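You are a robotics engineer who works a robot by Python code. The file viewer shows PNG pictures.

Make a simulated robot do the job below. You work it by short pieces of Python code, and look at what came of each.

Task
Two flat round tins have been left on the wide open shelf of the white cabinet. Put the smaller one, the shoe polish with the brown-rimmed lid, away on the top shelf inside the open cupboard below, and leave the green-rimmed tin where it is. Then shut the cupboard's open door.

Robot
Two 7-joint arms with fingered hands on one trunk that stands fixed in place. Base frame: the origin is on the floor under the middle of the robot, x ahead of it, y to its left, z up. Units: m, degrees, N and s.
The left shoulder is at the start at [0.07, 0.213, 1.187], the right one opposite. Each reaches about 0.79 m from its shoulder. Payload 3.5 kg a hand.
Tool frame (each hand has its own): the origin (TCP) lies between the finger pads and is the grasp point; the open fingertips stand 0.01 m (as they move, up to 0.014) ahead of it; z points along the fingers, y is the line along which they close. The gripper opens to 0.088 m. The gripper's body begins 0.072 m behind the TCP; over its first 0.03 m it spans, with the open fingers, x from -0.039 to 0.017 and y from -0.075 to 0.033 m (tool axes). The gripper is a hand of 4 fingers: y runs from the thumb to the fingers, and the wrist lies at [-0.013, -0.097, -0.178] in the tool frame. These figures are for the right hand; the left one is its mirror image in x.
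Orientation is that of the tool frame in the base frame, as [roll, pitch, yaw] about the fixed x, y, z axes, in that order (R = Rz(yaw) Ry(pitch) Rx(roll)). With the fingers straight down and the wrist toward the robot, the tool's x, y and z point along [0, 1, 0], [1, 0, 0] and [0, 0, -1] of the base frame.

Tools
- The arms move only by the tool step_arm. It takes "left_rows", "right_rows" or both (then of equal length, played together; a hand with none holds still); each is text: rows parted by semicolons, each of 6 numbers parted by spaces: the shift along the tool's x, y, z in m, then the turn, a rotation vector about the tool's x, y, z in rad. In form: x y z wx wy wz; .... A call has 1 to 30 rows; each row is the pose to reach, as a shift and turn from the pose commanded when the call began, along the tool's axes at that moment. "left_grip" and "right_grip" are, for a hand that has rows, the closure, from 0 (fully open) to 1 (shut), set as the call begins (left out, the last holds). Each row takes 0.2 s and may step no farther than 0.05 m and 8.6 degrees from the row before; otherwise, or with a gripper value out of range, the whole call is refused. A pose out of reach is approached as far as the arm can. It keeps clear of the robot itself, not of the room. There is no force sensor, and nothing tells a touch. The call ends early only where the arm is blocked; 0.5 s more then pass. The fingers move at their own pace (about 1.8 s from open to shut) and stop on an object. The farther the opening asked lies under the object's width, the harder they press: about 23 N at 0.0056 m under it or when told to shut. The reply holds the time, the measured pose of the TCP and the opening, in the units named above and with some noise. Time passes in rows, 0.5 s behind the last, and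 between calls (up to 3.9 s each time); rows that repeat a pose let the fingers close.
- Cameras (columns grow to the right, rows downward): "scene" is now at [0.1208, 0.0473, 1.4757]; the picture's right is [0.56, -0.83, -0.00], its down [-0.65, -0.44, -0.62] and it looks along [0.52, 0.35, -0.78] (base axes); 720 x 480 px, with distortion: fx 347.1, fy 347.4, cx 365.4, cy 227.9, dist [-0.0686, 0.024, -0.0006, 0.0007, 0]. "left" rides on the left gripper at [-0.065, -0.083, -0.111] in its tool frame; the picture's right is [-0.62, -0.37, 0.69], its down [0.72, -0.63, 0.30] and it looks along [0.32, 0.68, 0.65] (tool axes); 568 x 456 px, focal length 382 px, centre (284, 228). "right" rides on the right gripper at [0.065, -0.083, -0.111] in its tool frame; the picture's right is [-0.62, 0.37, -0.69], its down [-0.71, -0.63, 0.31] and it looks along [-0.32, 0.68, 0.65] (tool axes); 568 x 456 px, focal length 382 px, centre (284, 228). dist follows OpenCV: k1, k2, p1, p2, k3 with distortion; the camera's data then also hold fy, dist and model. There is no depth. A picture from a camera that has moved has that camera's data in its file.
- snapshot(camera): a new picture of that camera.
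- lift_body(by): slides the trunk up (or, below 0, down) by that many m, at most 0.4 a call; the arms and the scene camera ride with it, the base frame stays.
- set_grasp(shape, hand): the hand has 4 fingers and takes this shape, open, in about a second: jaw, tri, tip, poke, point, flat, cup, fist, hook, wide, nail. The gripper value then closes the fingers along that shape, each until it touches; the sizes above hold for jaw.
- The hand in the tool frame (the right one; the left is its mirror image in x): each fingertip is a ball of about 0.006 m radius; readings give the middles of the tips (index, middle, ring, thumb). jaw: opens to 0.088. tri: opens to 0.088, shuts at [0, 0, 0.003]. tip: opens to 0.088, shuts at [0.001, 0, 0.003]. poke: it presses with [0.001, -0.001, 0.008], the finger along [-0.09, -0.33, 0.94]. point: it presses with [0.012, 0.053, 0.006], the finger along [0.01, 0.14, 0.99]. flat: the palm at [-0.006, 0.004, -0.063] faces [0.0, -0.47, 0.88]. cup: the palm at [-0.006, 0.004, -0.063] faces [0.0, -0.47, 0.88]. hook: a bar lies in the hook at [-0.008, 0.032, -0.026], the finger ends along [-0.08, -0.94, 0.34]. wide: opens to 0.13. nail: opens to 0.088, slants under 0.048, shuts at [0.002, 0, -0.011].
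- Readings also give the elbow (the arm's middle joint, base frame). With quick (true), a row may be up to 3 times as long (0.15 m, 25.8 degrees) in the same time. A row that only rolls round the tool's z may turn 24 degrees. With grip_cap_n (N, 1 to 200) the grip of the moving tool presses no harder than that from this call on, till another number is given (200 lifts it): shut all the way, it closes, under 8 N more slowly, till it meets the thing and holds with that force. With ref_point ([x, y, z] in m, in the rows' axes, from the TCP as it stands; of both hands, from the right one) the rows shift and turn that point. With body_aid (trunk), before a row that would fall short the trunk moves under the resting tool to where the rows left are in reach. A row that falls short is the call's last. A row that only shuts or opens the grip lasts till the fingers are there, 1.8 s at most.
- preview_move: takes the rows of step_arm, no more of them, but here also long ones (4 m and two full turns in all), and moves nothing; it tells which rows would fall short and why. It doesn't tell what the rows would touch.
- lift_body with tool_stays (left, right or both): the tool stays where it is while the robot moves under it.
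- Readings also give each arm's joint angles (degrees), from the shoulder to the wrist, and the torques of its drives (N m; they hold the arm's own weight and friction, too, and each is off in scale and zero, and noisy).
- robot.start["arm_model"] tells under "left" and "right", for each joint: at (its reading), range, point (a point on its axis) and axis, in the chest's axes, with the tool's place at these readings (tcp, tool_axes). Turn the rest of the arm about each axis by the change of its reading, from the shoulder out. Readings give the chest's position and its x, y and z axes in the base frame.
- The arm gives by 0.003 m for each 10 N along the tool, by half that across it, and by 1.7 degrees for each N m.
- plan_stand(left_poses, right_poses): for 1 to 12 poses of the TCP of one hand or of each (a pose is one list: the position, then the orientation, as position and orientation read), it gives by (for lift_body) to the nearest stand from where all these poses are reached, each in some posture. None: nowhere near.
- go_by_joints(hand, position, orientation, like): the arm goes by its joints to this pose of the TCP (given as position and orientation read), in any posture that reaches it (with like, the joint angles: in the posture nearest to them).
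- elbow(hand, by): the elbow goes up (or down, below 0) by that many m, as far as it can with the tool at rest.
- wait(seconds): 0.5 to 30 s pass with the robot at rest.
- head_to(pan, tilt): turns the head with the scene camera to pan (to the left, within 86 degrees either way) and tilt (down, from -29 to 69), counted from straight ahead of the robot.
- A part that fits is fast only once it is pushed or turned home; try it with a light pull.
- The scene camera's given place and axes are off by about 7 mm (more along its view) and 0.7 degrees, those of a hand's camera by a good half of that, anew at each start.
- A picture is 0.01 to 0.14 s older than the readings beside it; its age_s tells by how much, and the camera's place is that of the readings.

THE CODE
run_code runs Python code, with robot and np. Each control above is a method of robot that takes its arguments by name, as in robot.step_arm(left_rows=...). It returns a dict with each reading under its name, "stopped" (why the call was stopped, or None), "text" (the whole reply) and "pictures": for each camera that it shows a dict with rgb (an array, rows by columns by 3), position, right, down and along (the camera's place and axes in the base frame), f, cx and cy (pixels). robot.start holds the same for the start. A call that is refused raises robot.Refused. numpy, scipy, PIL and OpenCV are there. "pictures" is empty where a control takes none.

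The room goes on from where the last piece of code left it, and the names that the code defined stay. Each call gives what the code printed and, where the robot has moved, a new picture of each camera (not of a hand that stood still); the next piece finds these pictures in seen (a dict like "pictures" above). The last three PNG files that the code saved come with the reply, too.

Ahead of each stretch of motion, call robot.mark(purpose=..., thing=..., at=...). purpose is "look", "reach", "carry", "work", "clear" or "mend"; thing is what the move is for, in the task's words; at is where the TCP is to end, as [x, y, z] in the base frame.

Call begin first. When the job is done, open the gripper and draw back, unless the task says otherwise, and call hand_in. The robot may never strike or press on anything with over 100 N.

Request:
begin()

```text
The code runs in /workdir/runs/start0.
clock: 0.0
left_position: [0.3917, 0.4025, 1.1606]
left_orientation: [-179.9, 0.1, 90.1]
left_opening: 0.0876
left_shape: jaw
left_fingertips: [[-0.0051, 0.0498, 0.0022], [0.0097, 0.0496, 0.003], [0.0218, 0.0499, 0.0007], [0.0005, -0.0503, 0.0012]]
left_joint angles: [158.7, -7.5, -69.7, 119.2, -61.1, -20.0, -21.2]
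left_joint torques: [7.2, -2.98, -2.51, -4.25, -0.4, 0.38, -0.03]
left_elbow: [0.1874, 0.1996, 1.4578]
right_position: [0.5611, 0.0254, 1.2014]
right_orientation: [-179.9, 0.2, 90.0]
right_opening: 0.0876
right_shape: jaw
right_fingertips: [[0.0053, 0.0483, 0.0017], [-0.0084, 0.0504, 0.003], [-0.0227, 0.0499, -0.0004], [0.0007, -0.0496, 0.0009]]
right_joint angles: [147.2, -8.5, 48.5, 72.2, 51.9, -31.7, -5.8]
right_joint torques: [11.41, 6.34, 2.06, -3.57, -0.12, 0.4, 0.07]
right_elbow: [0.2444, -0.1473, 1.4176]
trunk travel left (down, up): [-0.75, 0.09]
chest position: [0.0029, 0.0007, 1.187]
chest axes: [[1.0, -0.0002, -0.0027], [0.0002, 1.0, -0.0012], [0.0027, 0.0012, 1.0]]
head pan, tilt: [34.2, 51.3]
at 0 s; pictures: scene, right, left
```

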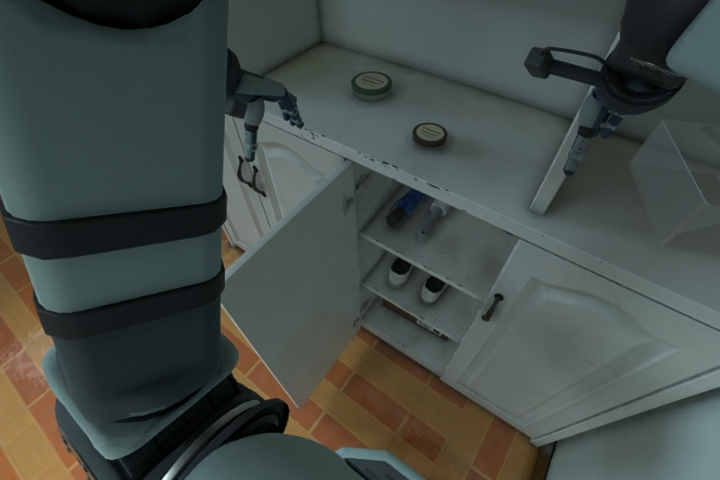

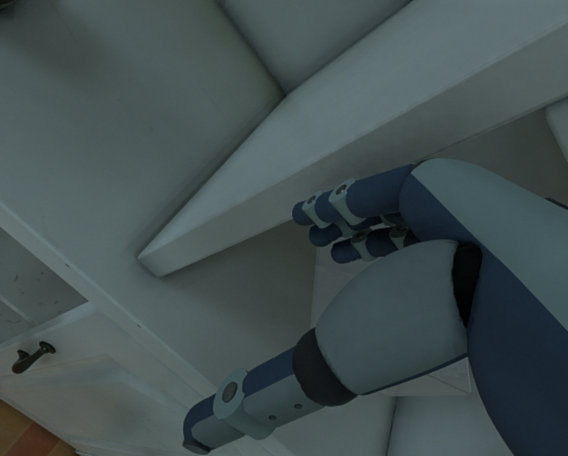

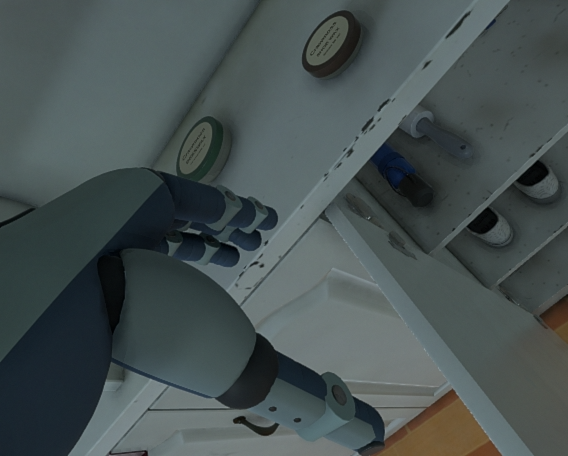

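```python
import cv2, json
from PIL import Image
S=robot.start
print(S.keys())
for k,v in S['pictures'].items():
    print(k,{kk:(vv if kk!='rgb' else vv.shape) for kk,vv in v.items()})
print(S['arm_model'])
print(S['text'])
def bright(rgb,g=0.6):
    return (255*(rgb/255.)**g).clip(0,255).astype(np.uint8)
def save(p,name,sc=2,box=None,g=0.65):
    im=bright(p['rgb'],g)
    if box: im=im[box[1]:box[3],box[0]:box[2]]
    Image.fromarray(im).resize((im.shape[1]*sc,im.shape[0]*sc),Image.BICUBIC).save(name)
for k in ['scene','left','right']: save(S['pictures'][k],k+'0.png')
```

```text
dict_keys(['stopped', 'text', 'clock', 'left_position', 'left_orientation', 'left_opening', 'left_shape', 'left_fingertips', 'left_joint angles', 'left_joint torques', 'left_elbow', 'right_position', 'right_orientation', 'right_opening', 'right_shape', 'right_fingertips', 'right_joint angles', 'right_joint torques', 'right_elbow', 'trunk travel left (down, up)', 'chest position', 'chest axes', 'head pan, tilt', 'pictures', 'arm_model'])
scene {'position': array([0.1208, 0.0473, 1.4757]), 'right': array([ 5.620e-01, -8.271e-01, -5.000e-04]), 'down': array([-0.6471, -0.4393, -0.6232]), 'along': array([ 0.5152,  0.3505, -0.7821]), 'f': 347.1, 'cx': 365.4, 'cy': 227.9, 'fy': 347.4, 'dist': array([-0.0686,  0.024 , -0.0006,  0.0007,  0.    ]), 'model': 'radial', 'age_s': 0.113, 'rgb': (480, 720, 3)}
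right {'position': array([0.4787, 0.0923, 1.3123]), 'right': array([ 0.368 , -0.6199,  0.6931]), 'down': array([-0.6309, -0.714 , -0.3037]), 'along': array([ 0.6831, -0.3255, -0.6538]), 'f': 381.9, 'cx': 284.0, 'cy': 228.0, 'age_s': 0.12, 'rgb': (456, 568, 3)}
left {'position': array([0.3095, 0.3396, 1.2713]), 'right': array([-0.3714, -0.6207, -0.6905]), 'down': array([-0.6302,  0.7146, -0.3035]), 'along': array([ 0.6818,  0.3226, -0.6566]), 'f': 381.9, 'cx': 284.0, 'cy': 228.0, 'age_s': 0.117, 'rgb': (456, 568, 3)}
{'left': {'at': [158.73, -7.53, -69.74, 119.22, -61.05, -19.98, -21.21], 'range': [[-66.0, 170.0], [-23.0, 147.0], [-147.0, 147.0], [2.0, 144.0], [-84.0, 84.0], [-115.0, 115.0], [-172.0, 172.0]], 'point': [[0.0668, 0.144, 0.0005], [0.0668, 0.2115, 0.0006], [0.0985, 0.1997, 0.0825], [0.1829, 0.1993, 0.2732], [0.2295, 0.4033, 0.1947], [0.2889, 0.4123, 0.1545], [0.3222, 0.4123, 0.1107]], 'axis': [[0.0, -1.0, -0.0012], [-0.9329, -0.0004, 0.3602], [-0.3571, 0.1322, -0.9246], [-0.8588, 0.3428, 0.3807], [0.491, 0.3386, 0.8027], [0.2877, -0.9327, 0.2175], [-0.605, -0.0009, 0.7962]], 'slides': [False, False, False, False, False, False, False], 'tcp': [0.3865, 0.3999, -0.0229], 'tool_axes': [[0.0004, 1.0, 0.0015], [1.0, -0.0004, 0.004], [0.004, 0.0015, -1.0]]}, 'right': {'at': [147.22, -8.5, 48.48, 72.22, 51.89, -31.71, -5.76], 'range': [[-66.0, 170.0], [-23.0, 147.0], [-147.0, 147.0], [2.0, 144.0], [-84.0, 84.0], [-115.0, 115.0], [-172.0, 172.0]], 'point': [[0.0668, -0.1468, 0.0002], [0.0668, -0.2143, 0.0001], [0.1141, -0.2013, 0.0738], [0.2386, -0.1496, 0.2329], [0.3902, 0.0142, 0.2213], [0.4575, 0.0104, 0.1953], [0.4908, 0.0105, 0.1515]], 'axis': [[0.0, -1.0, -0.0012], [0.8422, 0.0007, -0.5391], [0.5332, 0.1468, 0.8331], [-0.6834, 0.6552, 0.322], [-0.3555, 0.0865, -0.9307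], [-0.0799, -0.9949, -0.062], [0.6053, 0.0009, -0.796]], 'slides': [False, False, False, False, False, False, False], 'tcp': [0.5552, 0.0232, 0.0179], 'tool_axes': [[0.0, 1.0, 0.0012], [1.0, 0.0, 0.0044], [0.0044, 0.0012, -1.0]]}}
clock: 0.0
left_position: [0.3917, 0.4025, 1.1606]
left_orientation: [-179.9, 0.1, 90.1]
left_opening: 0.0876
left_shape: jaw
left_fingertips: [[-0.0051, 0.0498, 0.0022], [0.0097, 0.0496, 0.003], [0.0218, 0.0499, 0.0007], [0.0005, -0.0503, 0.0012]]
left_joint angles: [158.7, -7.5, -69.7, 119.2, -61.1, -20.0, -21.2]
left_joint torques: [7.2, -2.98, -2.51, -4.25, -0.4, 0.38, -0.03]
left_elbow: [0.1874, 0.1996, 1.4578]
right_position: [0.5611, 0.0254, 1.2014]
right_orientation: [-179.9, 0.2, 90.0]
right_opening: 0.0876
right_shape: jaw
right_fingertips: [[0.0053, 0.0483, 0.0017], [-0.0084, 0.0504, 0.003], [-0.0227, 0.0499, -0.0004], [0.0007, -0.0496, 0.0009]]
right_joint angles: [147.2, -8.5, 48.5, 72.2, 51.9, -31.7, -5.8]
right_joint torques: [11.41, 6.34, 2.06, -3.57, -0.12, 0.4, 0.07]
right_elbow: [0.2444, -0.1473, 1.4176]
trunk travel left (down, up): [-0.75, 0.09]
chest position: [0.0029, 0.0007, 1.187]
chest axes: [[1.0, -0.0002, -0.0027], [0.0002, 1.0, -0.0012], [0.0027, 0.0012, 1.0]]
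head pan, tilt: [34.2, 51.3]
at 0 s; pictures: scene0.png, left0.png, right0.png
```

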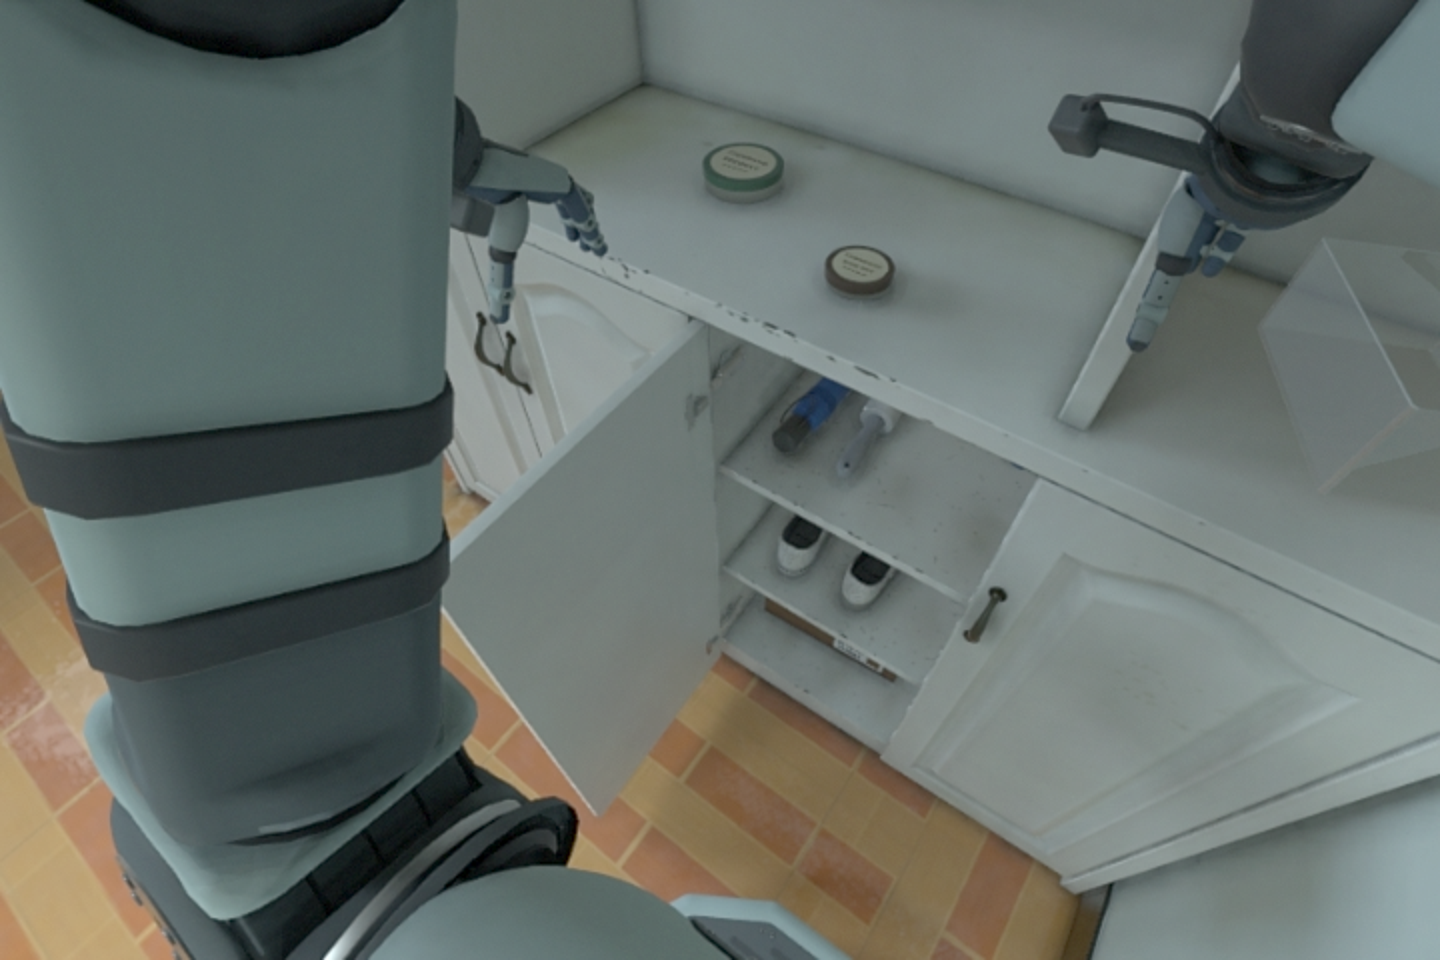

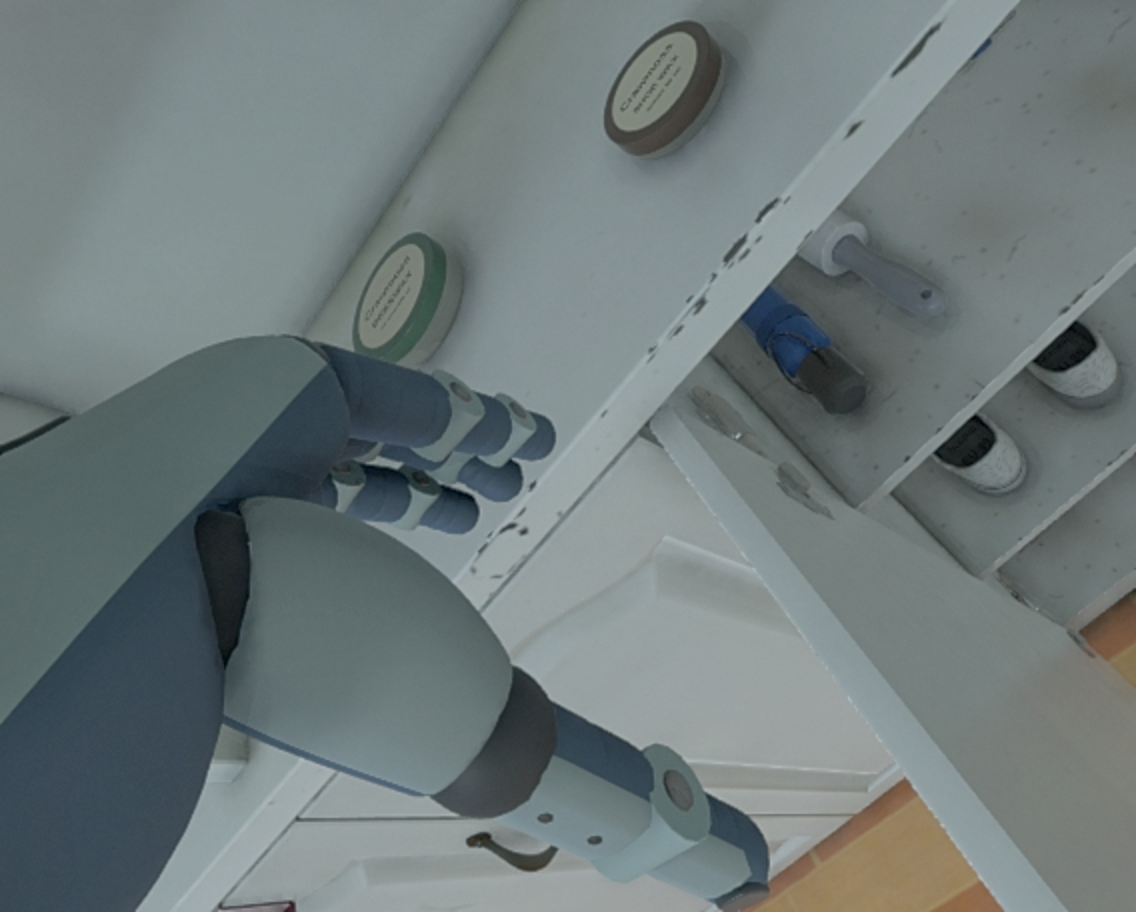

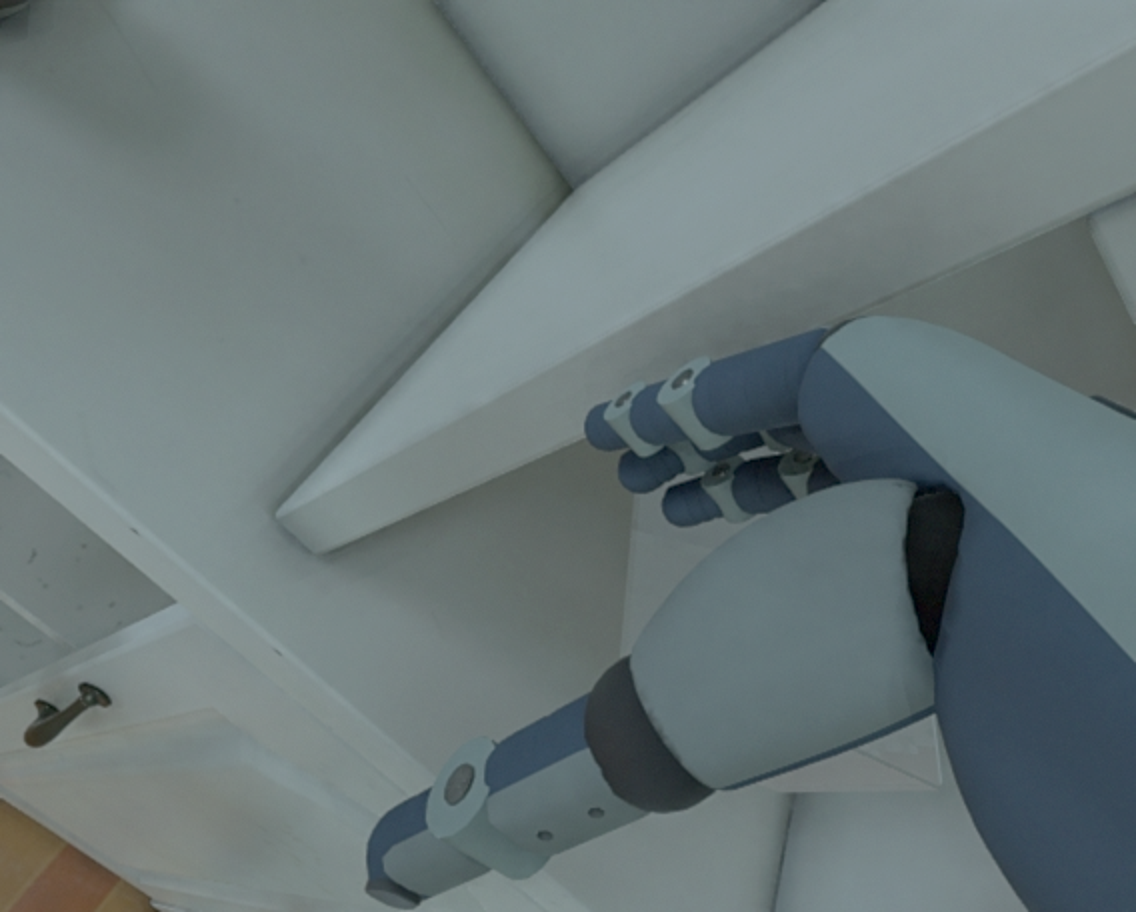

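```python
from scipy.spatial.transform import Rotation as Rot
np.set_printoptions(precision=4,suppress=True,linewidth=150)
def ray(p,u,v):
    if 'dist' in p and p['dist'] is not None:
        K=np.array([[p['f'],0,p['cx']],[0,p.get('fy',p['f']),p['cy']],[0,0,1]])
        xy=cv2.undistortPointsIter(np.array([[[u,v]]],float),K,np.array(p['dist'],float),None,None,(3,100,1e-9))[0,0]
    else: xy=[(u-p['cx'])/p['f'],(v-p['cy'])/p['f']]
    d=np.array(p['right'])*xy[0]+np.array(p['down'])*xy[1]+np.array(p['along'])
    return np.array(p['position'],float),d/np.linalg.norm(d)
def proj(p,X):
    X=np.atleast_2d(X)-p['position']
    c=np.stack([X@p['right'],X@p['down'],X@p['along']],1)
    x=c[:,0]/c[:,2];y=c[:,1]/c[:,2]
    if 'dist' in p:
        k1,k2,p1,p2,k3=p['dist'];r2=x*x+y*y;k=1+k1*r2+k2*r2*r2+k3*r2**3
        x,y=x*k+2*p1*x*y+p2*(r2+2*x*x),y*k+p1*(r2+2*y*y)+2*p2*x*y
    return np.stack([x*p['f']+p['cx'],y*p.get('fy',p['f'])+p['cy']],1)
def tri(*obs):
    A=np.zeros((3,3));b=np.zeros(3);rs=[ray(*o) for o in obs]
    for o,d in rs:
        M=np.eye(3)-np.outer(d,d);A+=M;b+=M@o
    X=np.linalg.solve(A,b)
    return X,[round(float(np.linalg.norm(np.cross(X-o,d))),4) for o,d in rs]
def onplane(p,u,v,ax,val):
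    o,d=ray(p,u,v);return o+d*(val-o[ax])/d[ax]
def crop(p,name,box,sc=6,g=0.65,step=10):
    from PIL import ImageDraw
    im=bright(p['rgb'],g)[box[1]:box[3],box[0]:box[2]]
    I=Image.fromarray(im).resize((im.shape[1]*sc,im.shape[0]*sc),Image.BICUBIC)
    D=ImageDraw.Draw(I)
    for u in range((box[0]//step+1)*step,box[2],step):
        x=(u-box[0]+.5)*sc;D.line([x,0,x,8],fill=(255,255,0));D.text((x+2,8),str(u),fill=(255,255,0))
    for v in range((box[1]//step+1)*step,box[3],step):
        y=(v-box[1]+.5)*sc;D.line([0,y,8,y],fill=(255,255,0));D.text((10,y-4),str(v),fill=(255,255,0))
    I.save(name)
P=S['pictures'];sc0,l0,r0=P['scene'],P['left'],P['right']
print('brown',tri((sc0,429.7,131.5),(l0,326,41)))
print('green',tri((sc0,371.5,81),(l0,194,148.5)))
print('divider foot L',tri((sc0,529.5,208.5),(r0,138,258)))
print('divider foot R',tri((sc0,542.5,214.5),(r0,160,277)))
print('divider back',tri((sc0,572,120),(r0,286,95)))
print('right door top left',tri((sc0,519,239),(r0,90,302)))
print('handle top',tri((sc0,498.5,297),(r0,47,347.5)))
print('top shelf left front',tri((sc0,360,233),(l0,430,254)))
print('roller hole',tri((sc0,423,233),(l0,463,147)))
print('door top hinge',tri((sc0,350,161),(l0,328,210)))
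print('umbrella end',tri((sc0,392,221),(l0,423,197)))
crop(sc0,'a.png',(320,100,560,330),5)
crop(l0,'b.png',(280,0,568,340),4)
```

```text
brown (array([0.7441, 0.2956, 1.0032]), [0.0007, 0.0007])
green (array([0.8667, 0.536 , 1.0005]), [0.0045, 0.0045])
divider foot L (array([0.6461, 0.0386, 0.9955]), [0.0051, 0.0051])
divider foot R (array([0.6493, 0.0125, 0.9915]), [0.0045, 0.0045])
divider back (array([1.1331, 0.0339, 0.9195]), [0.001, 0.001])
right door top left (array([0.6087, 0.033 , 0.9477]), [0.0084, 0.0084])
handle top (array([0.6037, 0.0066, 0.7457]), [0.0068, 0.0068])
top shelf left front (array([0.6527, 0.4311, 0.6253]), [0.002, 0.002])
roller hole (array([0.7367, 0.2598, 0.6617]), [0.0003, 0.0003])
door top hinge (array([0.6412, 0.4472, 0.9145]), [0.0009, 0.0009])
umbrella end (array([0.736 , 0.3669, 0.644 ]), [0.0016, 0.0016])
at 0 s; pictures: a.png, b.png
```

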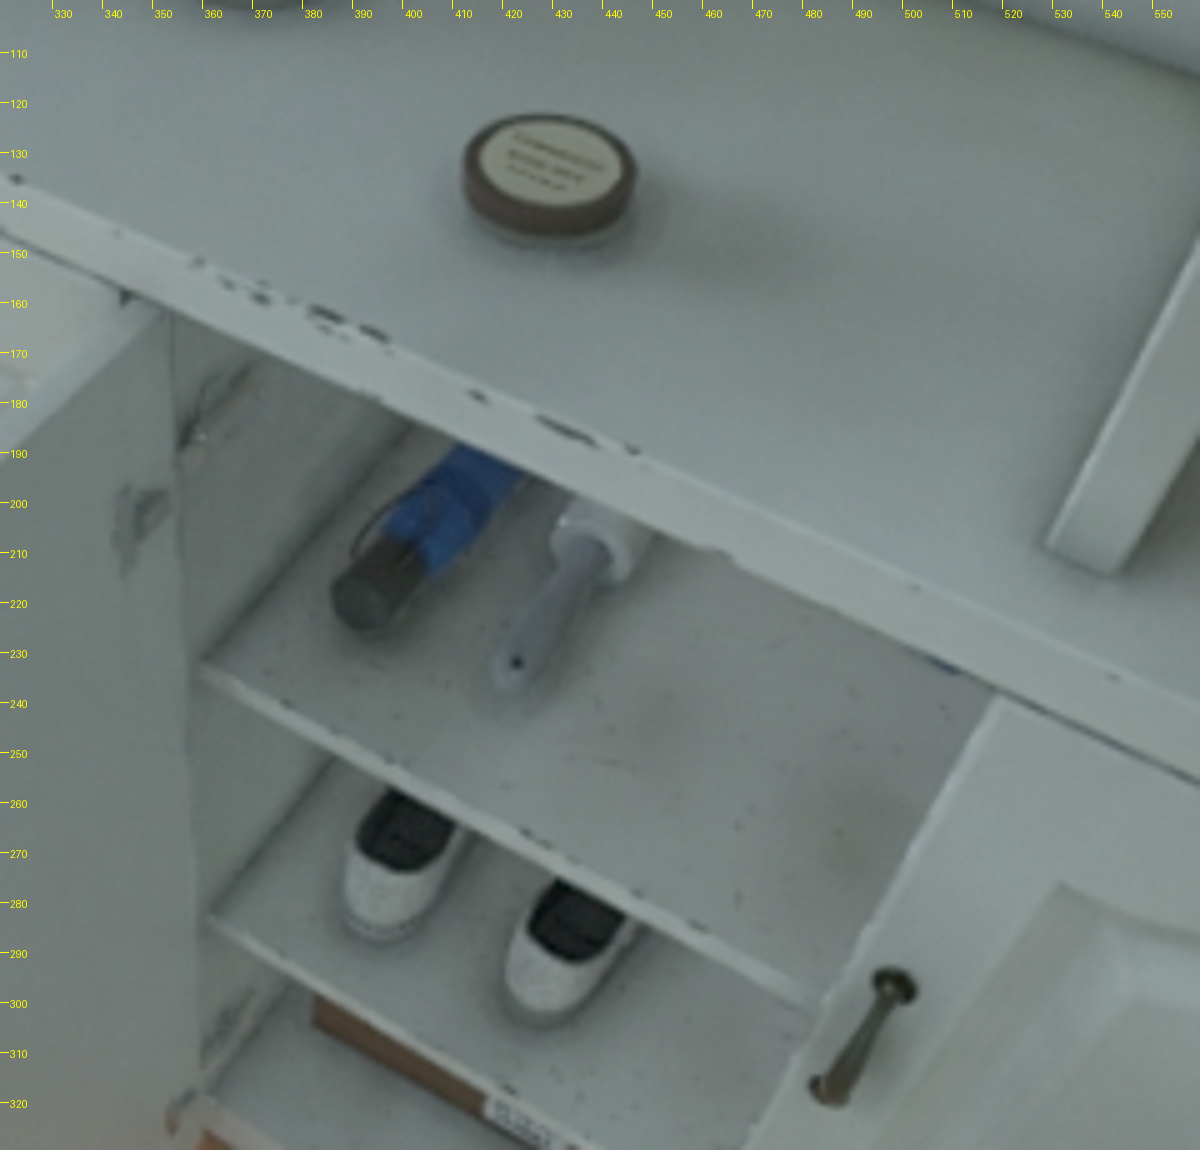

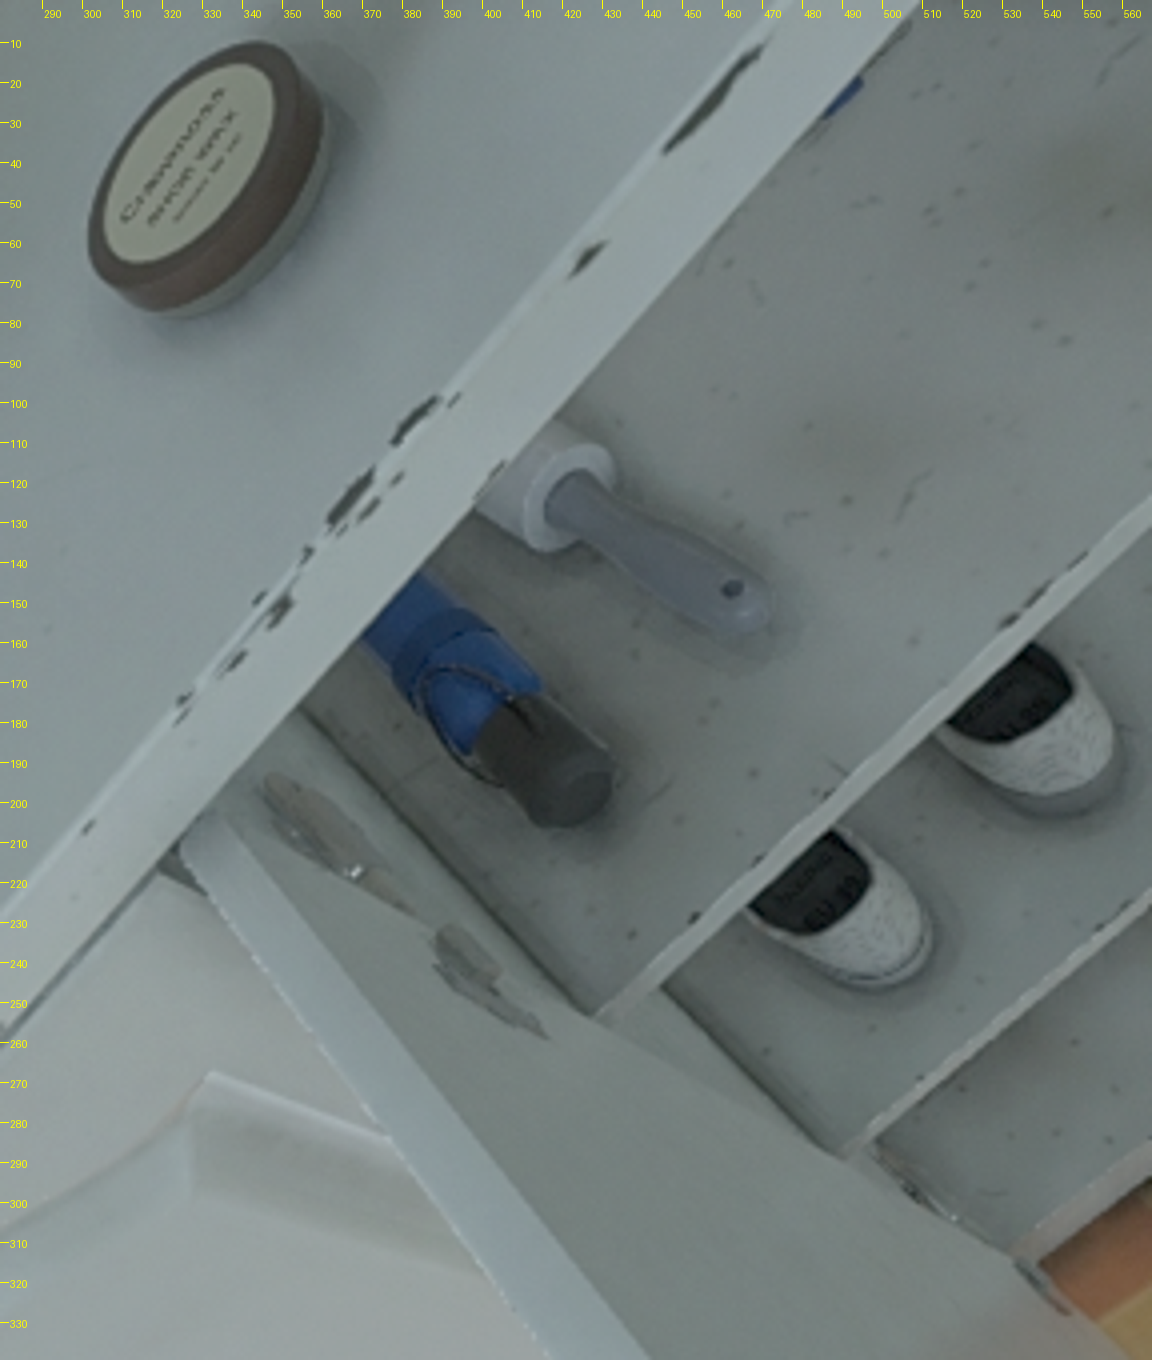

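```python
robot.mark(purpose="look",thing="wide open shelf of the white cabinet",at=list(S['left_position']))
r=robot.head_to(pan=12,tilt=22)
print(r['text'])
s1=robot.snapshot(camera='scene')['pictures']['scene']
print({k:v for k,v in s1.items() if k!='rgb'})
save(s1,'s1.png')
```

```text
clock: 1.3
left_position: [0.3912, 0.4027, 1.1606]
left_orientation: [-179.9, 0.1, 90.1]
left_opening: 0.0876
left_shape: jaw
left_fingertips: [[-0.0051, 0.0498, 0.0022], [0.0097, 0.0496, 0.003], [0.0218, 0.0499, 0.0007], [0.0005, -0.0503, 0.0012]]
left_joint angles: [158.8, -7.5, -69.8, 119.2, -61.1, -20.1, -21.2]
left_joint torques: [6.98, -2.85, -2.5, -4.18, -0.4, 0.37, -0.02]
left_elbow: [0.1874, 0.1996, 1.4578]
right_position: [0.5608, 0.0258, 1.2018]
right_orientation: [-179.9, 0.2, 90.0]
right_opening: 0.0876
right_shape: jaw
right_fingertips: [[0.0053, 0.0483, 0.0017], [-0.0084, 0.0504, 0.003], [-0.0227, 0.0499, -0.0004], [0.0007, -0.0496, 0.0009]]
right_joint angles: [147.3, -8.6, 48.4, 72.1, 51.9, -31.9, -5.8]
right_joint torques: [11.01, 6.12, 2.12, -3.69, -0.12, 0.4, 0.08]
right_elbow: [0.2416, -0.1476, 1.4178]
trunk travel left (down, up): [-0.75, 0.09]
chest position: [0.0029, 0.0008, 1.187]
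chest axes: [[1.0, 0.0, -0.0027], [0.0, 1.0, -0.0012], [0.0027, 0.0012, 1.0]]
head pan, tilt: [12.0, 22.0]
{'position': array([0.1522, 0.0228, 1.5229]), 'right': array([ 0.2084, -0.978 ,  0.0006]), 'down': array([-0.3695, -0.0794, -0.9258]), 'along': array([ 0.9056,  0.1927, -0.3779]), 'f': 347.1, 'cx': 365.4, 'cy': 227.9, 'fy': 347.4, 'dist': array([-0.0686,  0.024 , -0.0006,  0.0007,  0.    ]), 'model': 'radial', 'age_s': 0.121}
at 1 s; pictures: scene, s1.png
```

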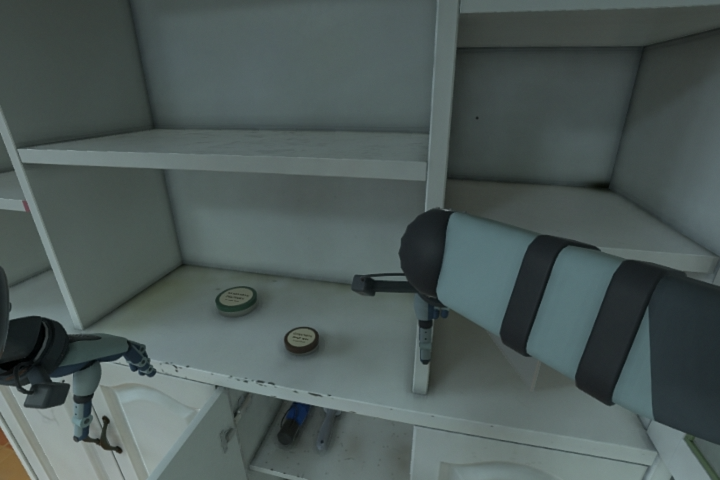

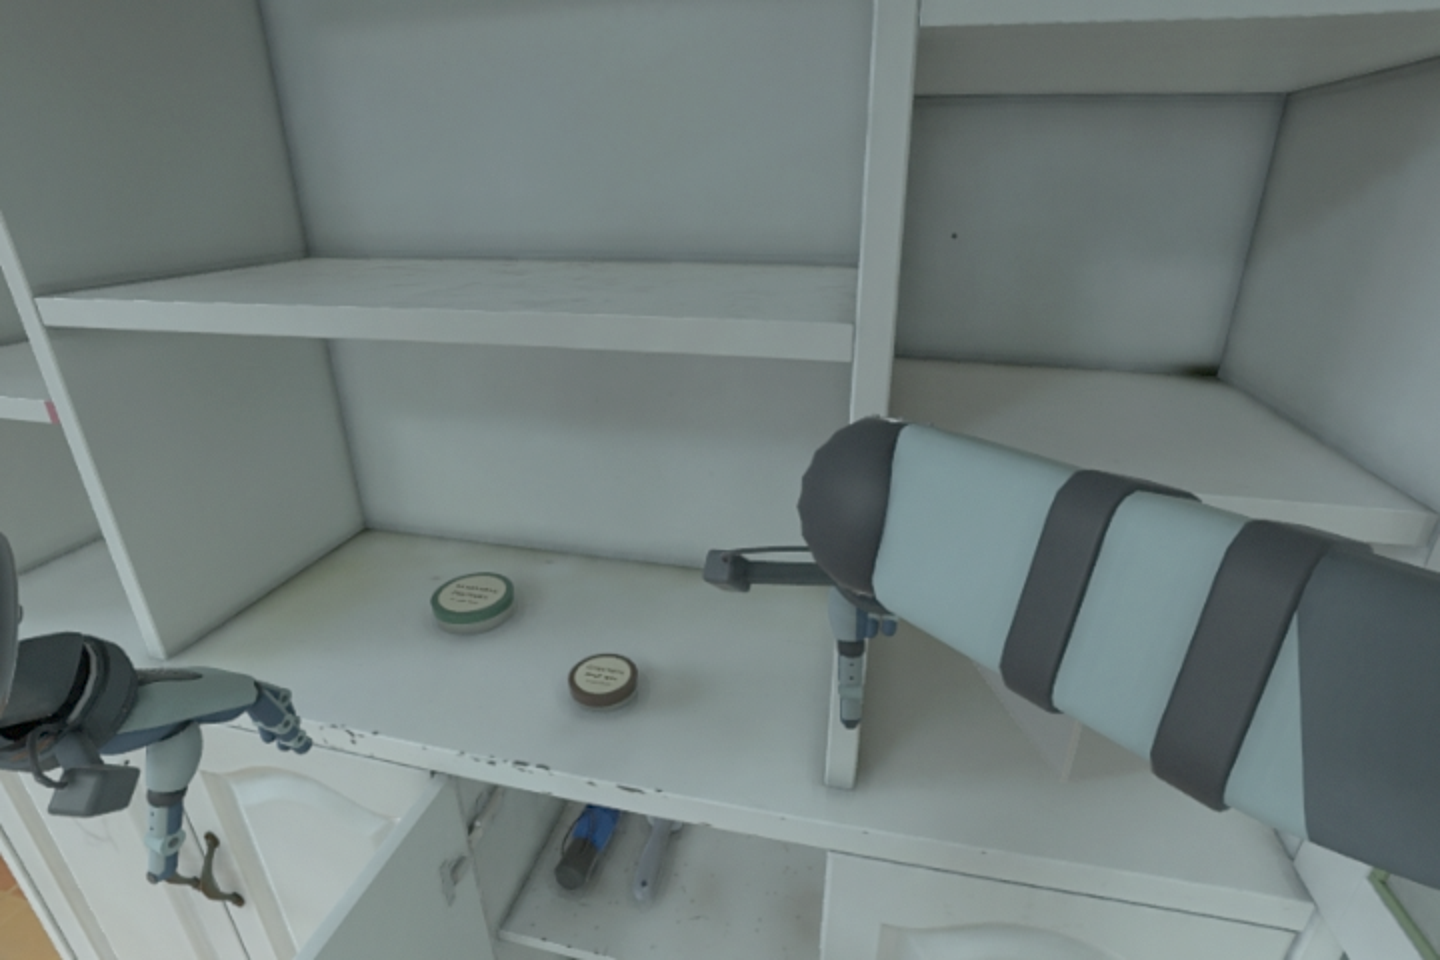

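```python
crop(s1,'a.png',(190,270,450,480),5)
crop(r0,'b.png',(0,180,230,456),4)
crop(sc0,'c.png',(200,150,460,430),4)
```

```text
at 1 s; pictures: a.png, b.png, c.png
```

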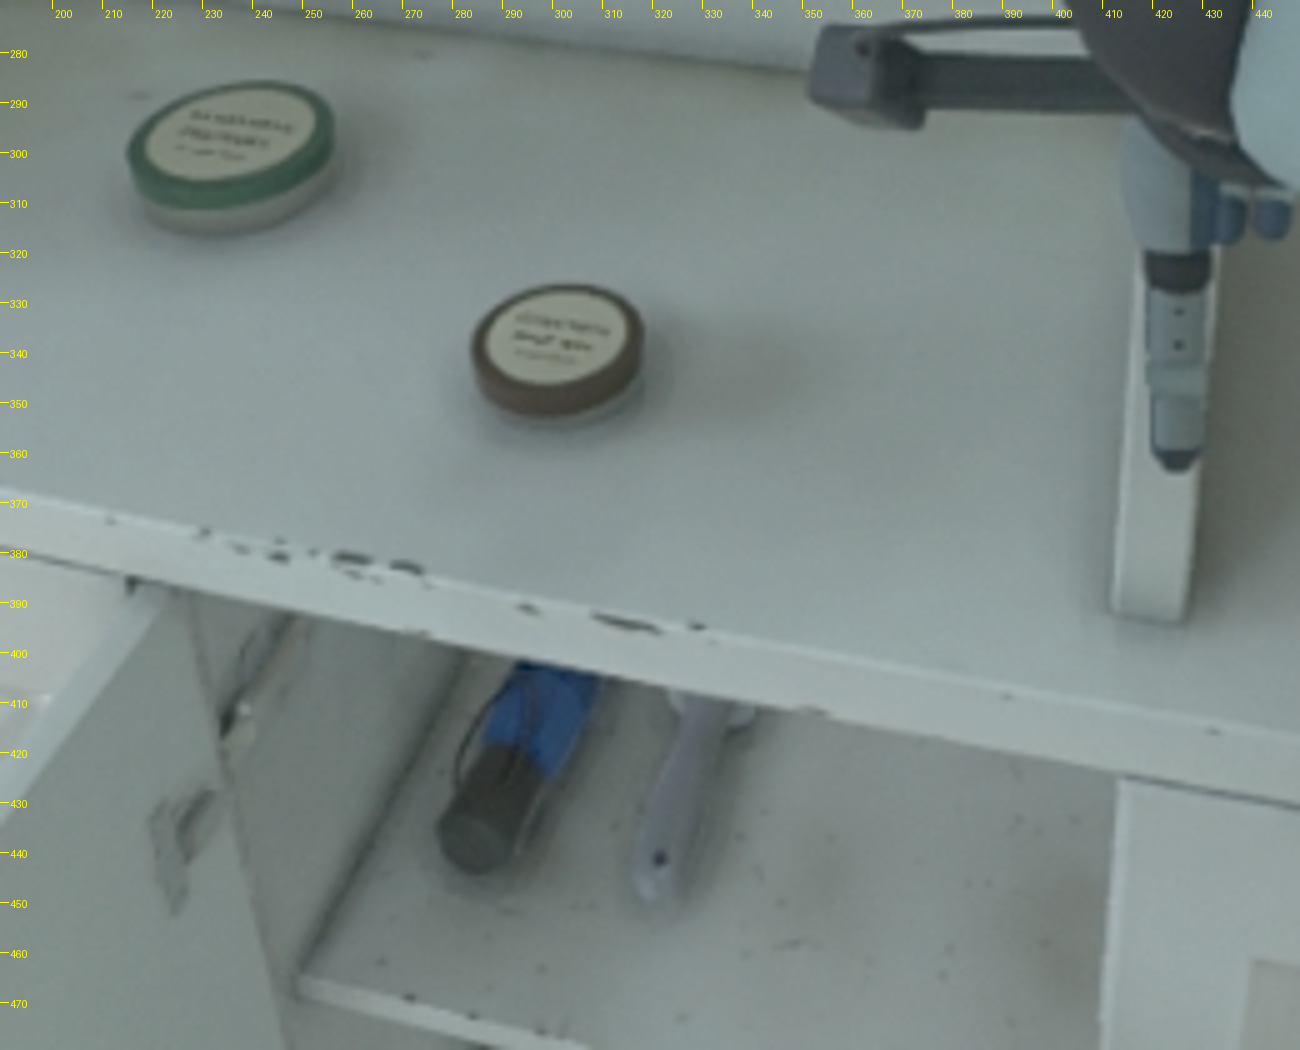

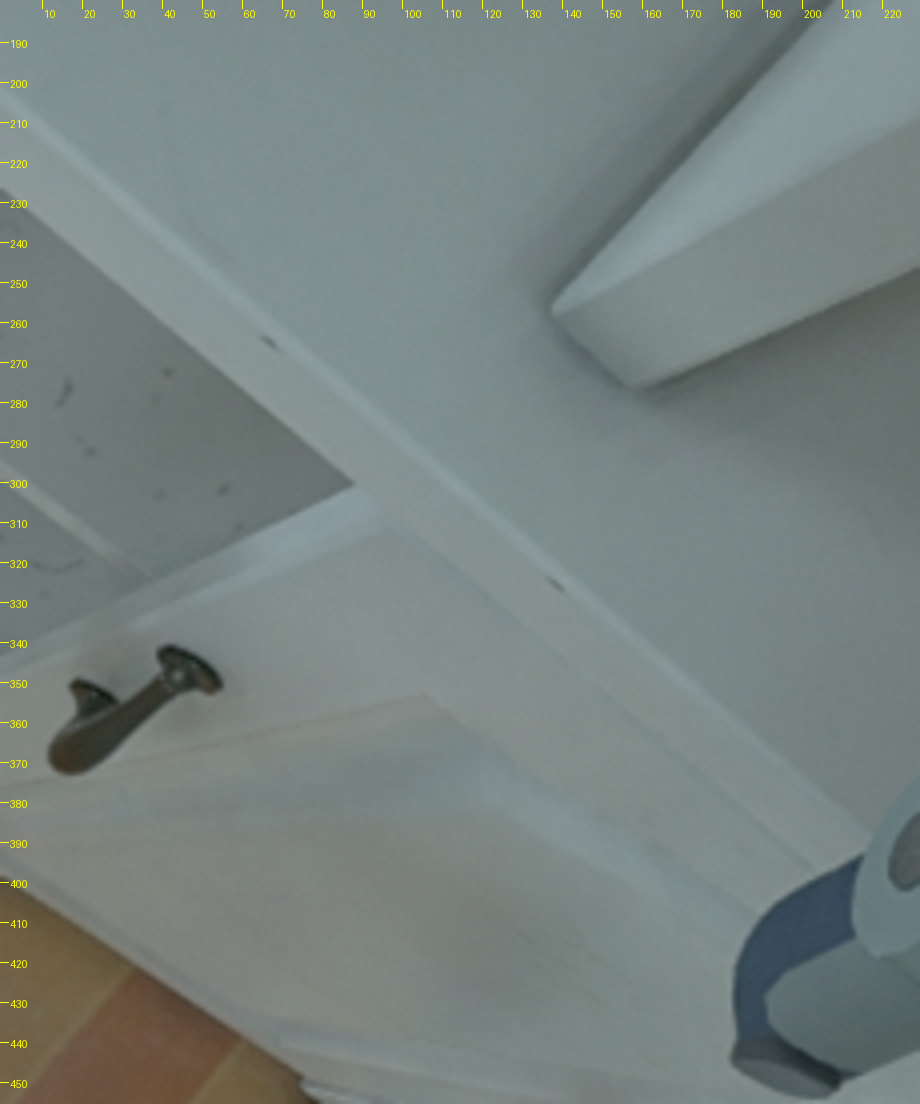

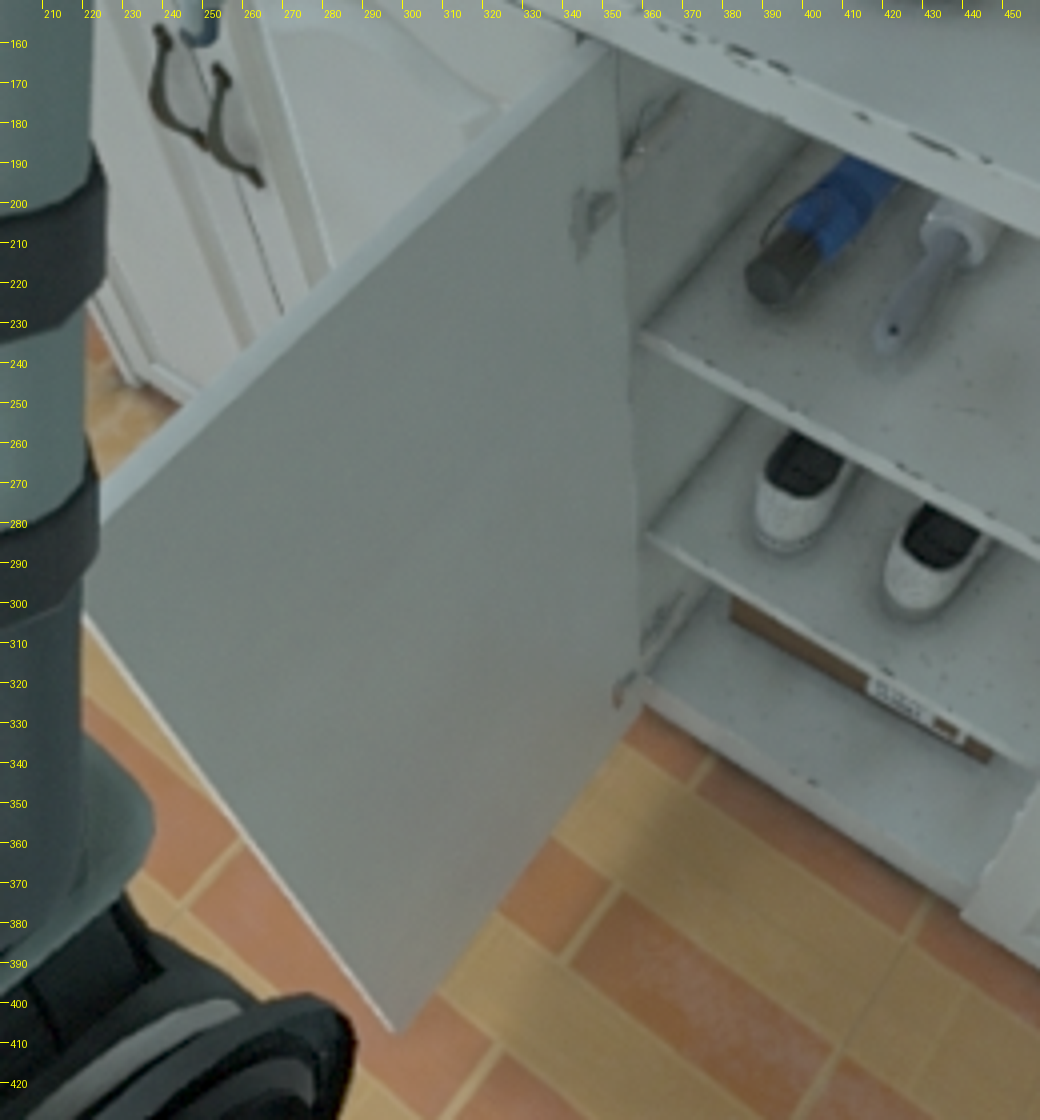

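```python
from scipy.optimize import least_squares
def cc(box,sc): return lambda x,y:(box[0]+x/sc-.5,box[1]+y/sc-.5)
A=cc((320,100),5);B=cc((280,0),4);C=cc((190,270),5);Dd=cc((0,180),4)
cams={'sc0':(sc0,'scene'),'s1':(s1,'scene'),'l0':(l0,'left'),'r0':(r0,'right')}
obs={
'brown':{'sc0':A(550,160),'l0':B(189,163),'s1':C(558,337)},
'green':{'sc0':(371.5,80.5),'l0':(194,149),'s1':C(233,130)},
'c1':{'sc0':A(478,396),'l0':B(588,260),'s1':C(528,608)},
'c2':{'sc0':A(567,430),'l0':B(713,100),'s1':C(627,624)},
'c4':{'sc0':A(327,315),'l0':B(350,497),'s1':C(352,558)},
'c5':{'sc0':A(373,334),'l0':B(415,420),'s1':C(406,568)},
'c6':{'sc0':A(261,299),'l0':B(280,610),'s1':C(278,557)},
'c7':{'sc0':A(228,285),'l0':B(236,662),'s1':C(238,548)},
'c8':{'sc0':A(916,587),'r0':Dd(268,342),'s1':C(1007,696)},
'c9':{'sc0':A(1113,677),'r0':Dd(556,585),'s1':C(1213,732)},
'hole':{'sc0':A(516,663),'l0':B(732,589),'s1':C(660,858)},
'sh1':{'sc0':A(287,704),'l0':B(694,918),'s1':C(409,998)},
'sh2':{'sc0':A(391,762),'l0':B(828,795),'s1':C(541,1033)},
'sh3':{'sc0':A(525,833),'l0':B(1010,620)},
'shc':{'sc0':A(200,662),'l0':B(593,1013),'s1':C(299,974)},
'divL':{'sc0':A(1046,547),'r0':Dd(552,313),'s1':C(1110,617)},
'divR':{'sc0':A(1112,577),'r0':Dd(633,390),'s1':C(1186,625)},
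}
def adj(p,x):
    q=dict(p);R=np.stack([p['right'],p['down'],p['along']],1)
    u,_,vt=np.linalg.svd(R);R=u@vt
    q['position']=p['position']+R@x[:3];R=R@Rot.from_rotvec(x[3:]).as_matrix()
    q['right'],q['down'],q['along']=R.T;return q
names=list(obs);CN=['scene','left','right']
sig={'scene':np.array([.004,.004,.006,.007,.007,.007]),'left':np.array([.0025,.0025,.003,.0045,.0045,.0045])};sig['right']=sig['left']
def res(x):
    off={c:x[6*i:6*i+6] for i,c in enumerate(CN)};X=dict(zip(names,x[18:].reshape(-1,3)))
    cs={k:adj(p,off[c]) for k,(p,c) in cams.items()}
    r=[off[c]/sig[c] for c in CN]
    for n in names:
        for k,uv in obs[n].items(): r.append((proj(cs[k],X[n])[0]-uv)/0.5)
    r.append([(X['c2'][2]-X['c8'][2])/.003,(X['c5'][2]-X['c9'][2])/.003,(X['sh1'][2]-X['sh3'][2])/.002,(X['divL'][2]-X['divR'][2])/.001])
    return np.concatenate(r)
x0=np.concatenate([np.zeros(18)]+[tri(*[(cams[k][0],*uv) for k,uv in obs[n].items()])[0] for n in names])
sol=least_squares(res,x0,loss='soft_l1');x=sol.x
cov=np.linalg.inv(sol.jac.T@sol.jac);sd=np.sqrt(np.diag(cov))
OFF={c:x[6*i:6*i+6] for i,c in enumerate(CN)};print(OFF,sol.cost)
for i,n in enumerate(names): print(n,x[18+3*i:21+3*i],sd[18+3*i:21+3*i],x0[18+3*i:21+3*i])
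SC0,S1,L0,R0=[adj(cams[k][0],OFF[cams[k][1]]) for k in ['sc0','s1','l0','r0']]
```

```text
{'scene': array([-0.0019,  0.0006,  0.0027,  0.0081, -0.0095, -0.0009]), 'left': array([-0.0008, -0.0002, -0.    ,  0.0004, -0.0014, -0.0006]), 'right': array([-0.0006,  0.0012,  0.0005, -0.0011, -0.0006, -0.0004])} 10.539467859725436
brown [0.7217 0.2978 1.0195] [0.0045 0.0026 0.0039] [0.7347 0.2941 1.0069]
green [0.8363 0.528  1.0205] [0.0074 0.0047 0.0049] [0.8563 0.5315 1.0044]
c1 [0.6014 0.2633 0.9917] [0.0035 0.0023 0.0039] [0.6108 0.259  0.9789]
c2 [0.6014 0.2234 0.9948] [0.0034 0.0023 0.0038] [0.6097 0.2178 0.9827]
c4 [0.6037 0.3374 0.9976] [0.0038 0.0025 0.004 ] [0.6152 0.3358 0.9827]
c5 [0.6034 0.3143 0.9983] [0.0036 0.0025 0.0038] [0.6139 0.3118 0.9844]
c6 [0.6014 0.3692 0.9926] [0.0039 0.0027 0.0042] [0.6141 0.3691 0.9763]
c7 [0.601  0.3863 0.9928] [0.0041 0.0028 0.0044] [0.6145 0.3872 0.9758]
c8 [0.5979 0.0793 0.9968] [0.0034 0.0019 0.0044] [0.6042 0.0733 0.9859]
c9 [0.5978 0.0059 0.9973] [0.0033 0.0019 0.004 ] [ 0.6062 -0.0025  0.9827]
hole [0.7119 0.2657 0.7013] [0.0053 0.0029 0.0069] [0.7281 0.2608 0.6726]
sh1 [0.6359 0.3715 0.6664] [0.0048 0.0035 0.0071] [0.6521 0.3718 0.6323]
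sh2 [0.6371 0.3023 0.6626] [0.0048 0.0031 0.0073] [0.6514 0.2989 0.6317]
sh3 [0.6361 0.2142 0.6665] [0.0047 0.0027 0.0071] [0.653  0.2065 0.6344]
shc [0.6305 0.427  0.674 ] [0.0053 0.0041 0.0083] [0.6475 0.4306 0.6376]
divL [0.6392 0.0448 1.0016] [0.0042 0.0019 0.0049] [0.6493 0.0383 0.9865]
divR [0.639  0.0201 1.0015] [0.0042 0.002  0.0048] [0.6516 0.0112 0.984 ]
at 1 s; pictures: none, as the robot has not moved
```

```python
E=cc((200,150),4)
print('counter bottom edge', onplane(SC0,*A(600,505),0,0.600), onplane(L0,*B(560,410),0,0.601), onplane(R0,*Dd(356,484),0,0.598))
print('upper board', onplane(S1,426,161,0,0.64), onplane(S1,425,180,0,0.64),onplane(S1,22,163,0,0.64),onplane(S1,18,149,0,0.64))
print('left divider foot',onplane(S1,82,329,2,1.0),'back corner',onplane(S1,183,264,2,1.0),onplane(SC0,322,41,2,1.0))
for z in (0.95,0.96,0.965):
    print(z,'door top inner',onplane(SC0,*E(612,52),2,z),onplane(SC0,*E(104,524),2,z),onplane(L0,*B(225,815),2,z),onplane(L0,*B(650,1358),2,z))
    print(z,'door top outer',onplane(SC0,*E(570,55),2,z),onplane(SC0,*E(102,486),2,z),onplane(L0,*B(180,850),2,z),onplane(L0,*B(548,1358),2,z))
for z in (0.03,0.05,0.08,0.1): print(z,'door bottom free',onplane(SC0,*E(398,1032),2,z),'right door bottom left',onplane(SC0,*E(962,915),2,z))
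print('plinth floor',onplane(SC0,*E(645,705),2,0),onplane(SC0,*E(960,905),2,0))
print('right door TL',onplane(SC0,*A(1003,697),0,.612),onplane(S1,*C(1118,777),0,.612),onplane(R0,*Dd(400,525),0,.612))
print('wall right',onplane(SC0,556,443,2,0),onplane(SC0,547,479,2,0),onplane(SC0,540,447,2,0))
print('counter right end',onplane(S1,656,452,2,1.0))
print('green thing',[onplane(S1,688,436,1,y) for y in (-.35,-.4,-.45)])
# tin outline
for cam,pts in ((L0,[B(255,40),B(88,235),B(100,280),B(292,65)]),(SC0,[A(462,168),A(638,172),A(550,113)]),(S1,[C(471,350),C(645,330),C(560,283)])):
    print([round(float(np.linalg.norm(onplane(cam,*p,2,1.0195)[:2]-[.7217,.2978])),4) for p in pts])
```

```text
counter bottom edge [0.6    0.2031 0.9651] [0.601  0.2891 0.9651] [0.598  0.0454 0.9687]
upper board [0.64   0.0475 1.4297] [0.64   0.0474 1.4028] [0.64   0.8228 1.4006] [0.64   0.8197 1.4277]
left divider foot [0.6433 0.8344 1.    ] back corner [0.9915 0.8246 1.    ] [0.9933 0.8254 1.    ]
0.95 door top inner [0.6099 0.4273 0.95  ] [0.2317 0.4288 0.95  ] [0.6071 0.425  0.95  ] [0.4182 0.4256 0.95  ]
0.95 door top outer [0.5943 0.4458 0.95  ] [0.2445 0.4447 0.95  ] [0.611  0.4422 0.95  ] [0.4313 0.4432 0.95  ]
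0.96 door top inner [0.6005 0.4201 0.96  ] [0.2296 0.4216 0.96  ] [0.5978 0.4224 0.96  ] [0.4148 0.423  0.96  ]
0.96 door top outer [0.5852 0.4382 0.96  ] [0.2421 0.4371 0.96  ] [0.6017 0.439  0.96  ] [0.4276 0.44   0.96  ]
0.965 door top inner [0.5959 0.4165 0.965 ] [0.2285 0.4179 0.965 ] [0.5932 0.4211 0.965 ] [0.4131 0.4216 0.965 ]
0.965 door top outer [0.5807 0.4344 0.965 ] [0.2409 0.4334 0.965 ] [0.597  0.4375 0.965 ] [0.4257 0.4384 0.965 ]
0.03 door bottom free [0.2055 0.4301 0.03  ] right door bottom left [0.6081 0.0361 0.03  ]
0.05 door bottom free [0.2044 0.4248 0.05  ] right door bottom left [0.6014 0.0363 0.05  ]
0.08 door bottom free [0.2026 0.4169 0.08  ] right door bottom left [0.5913 0.0365 0.08  ]
0.1 door bottom free [0.2014 0.4117 0.1   ] right door bottom left [0.5845 0.0367 0.1   ]
plinth floor [0.6226 0.4339 0.    ] [0.626  0.0421 0.    ]
right door TL [0.612  0.0341 0.9491] [0.612  0.0378 0.9485] [0.612  0.0256 0.9265]
wall right [ 0.6485 -0.4333  0.    ] [ 0.5192 -0.4394  0.    ] [ 0.6027 -0.3872  0.    ]
counter right end [ 0.5972 -0.3431  1.    ]
green thing [array([ 0.572 , -0.35  ,  1.0717]), array([ 0.6277, -0.4   ,  1.0117]), array([ 0.6834, -0.45  ,  0.9518])]
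[0.0374, 0.0379, 0.0392, 0.0365]
[0.0392, 0.0379, 0.0374]
[0.0374, 0.0384, 0.0378]
at 1 s; pictures: none, as the robot has not moved
```

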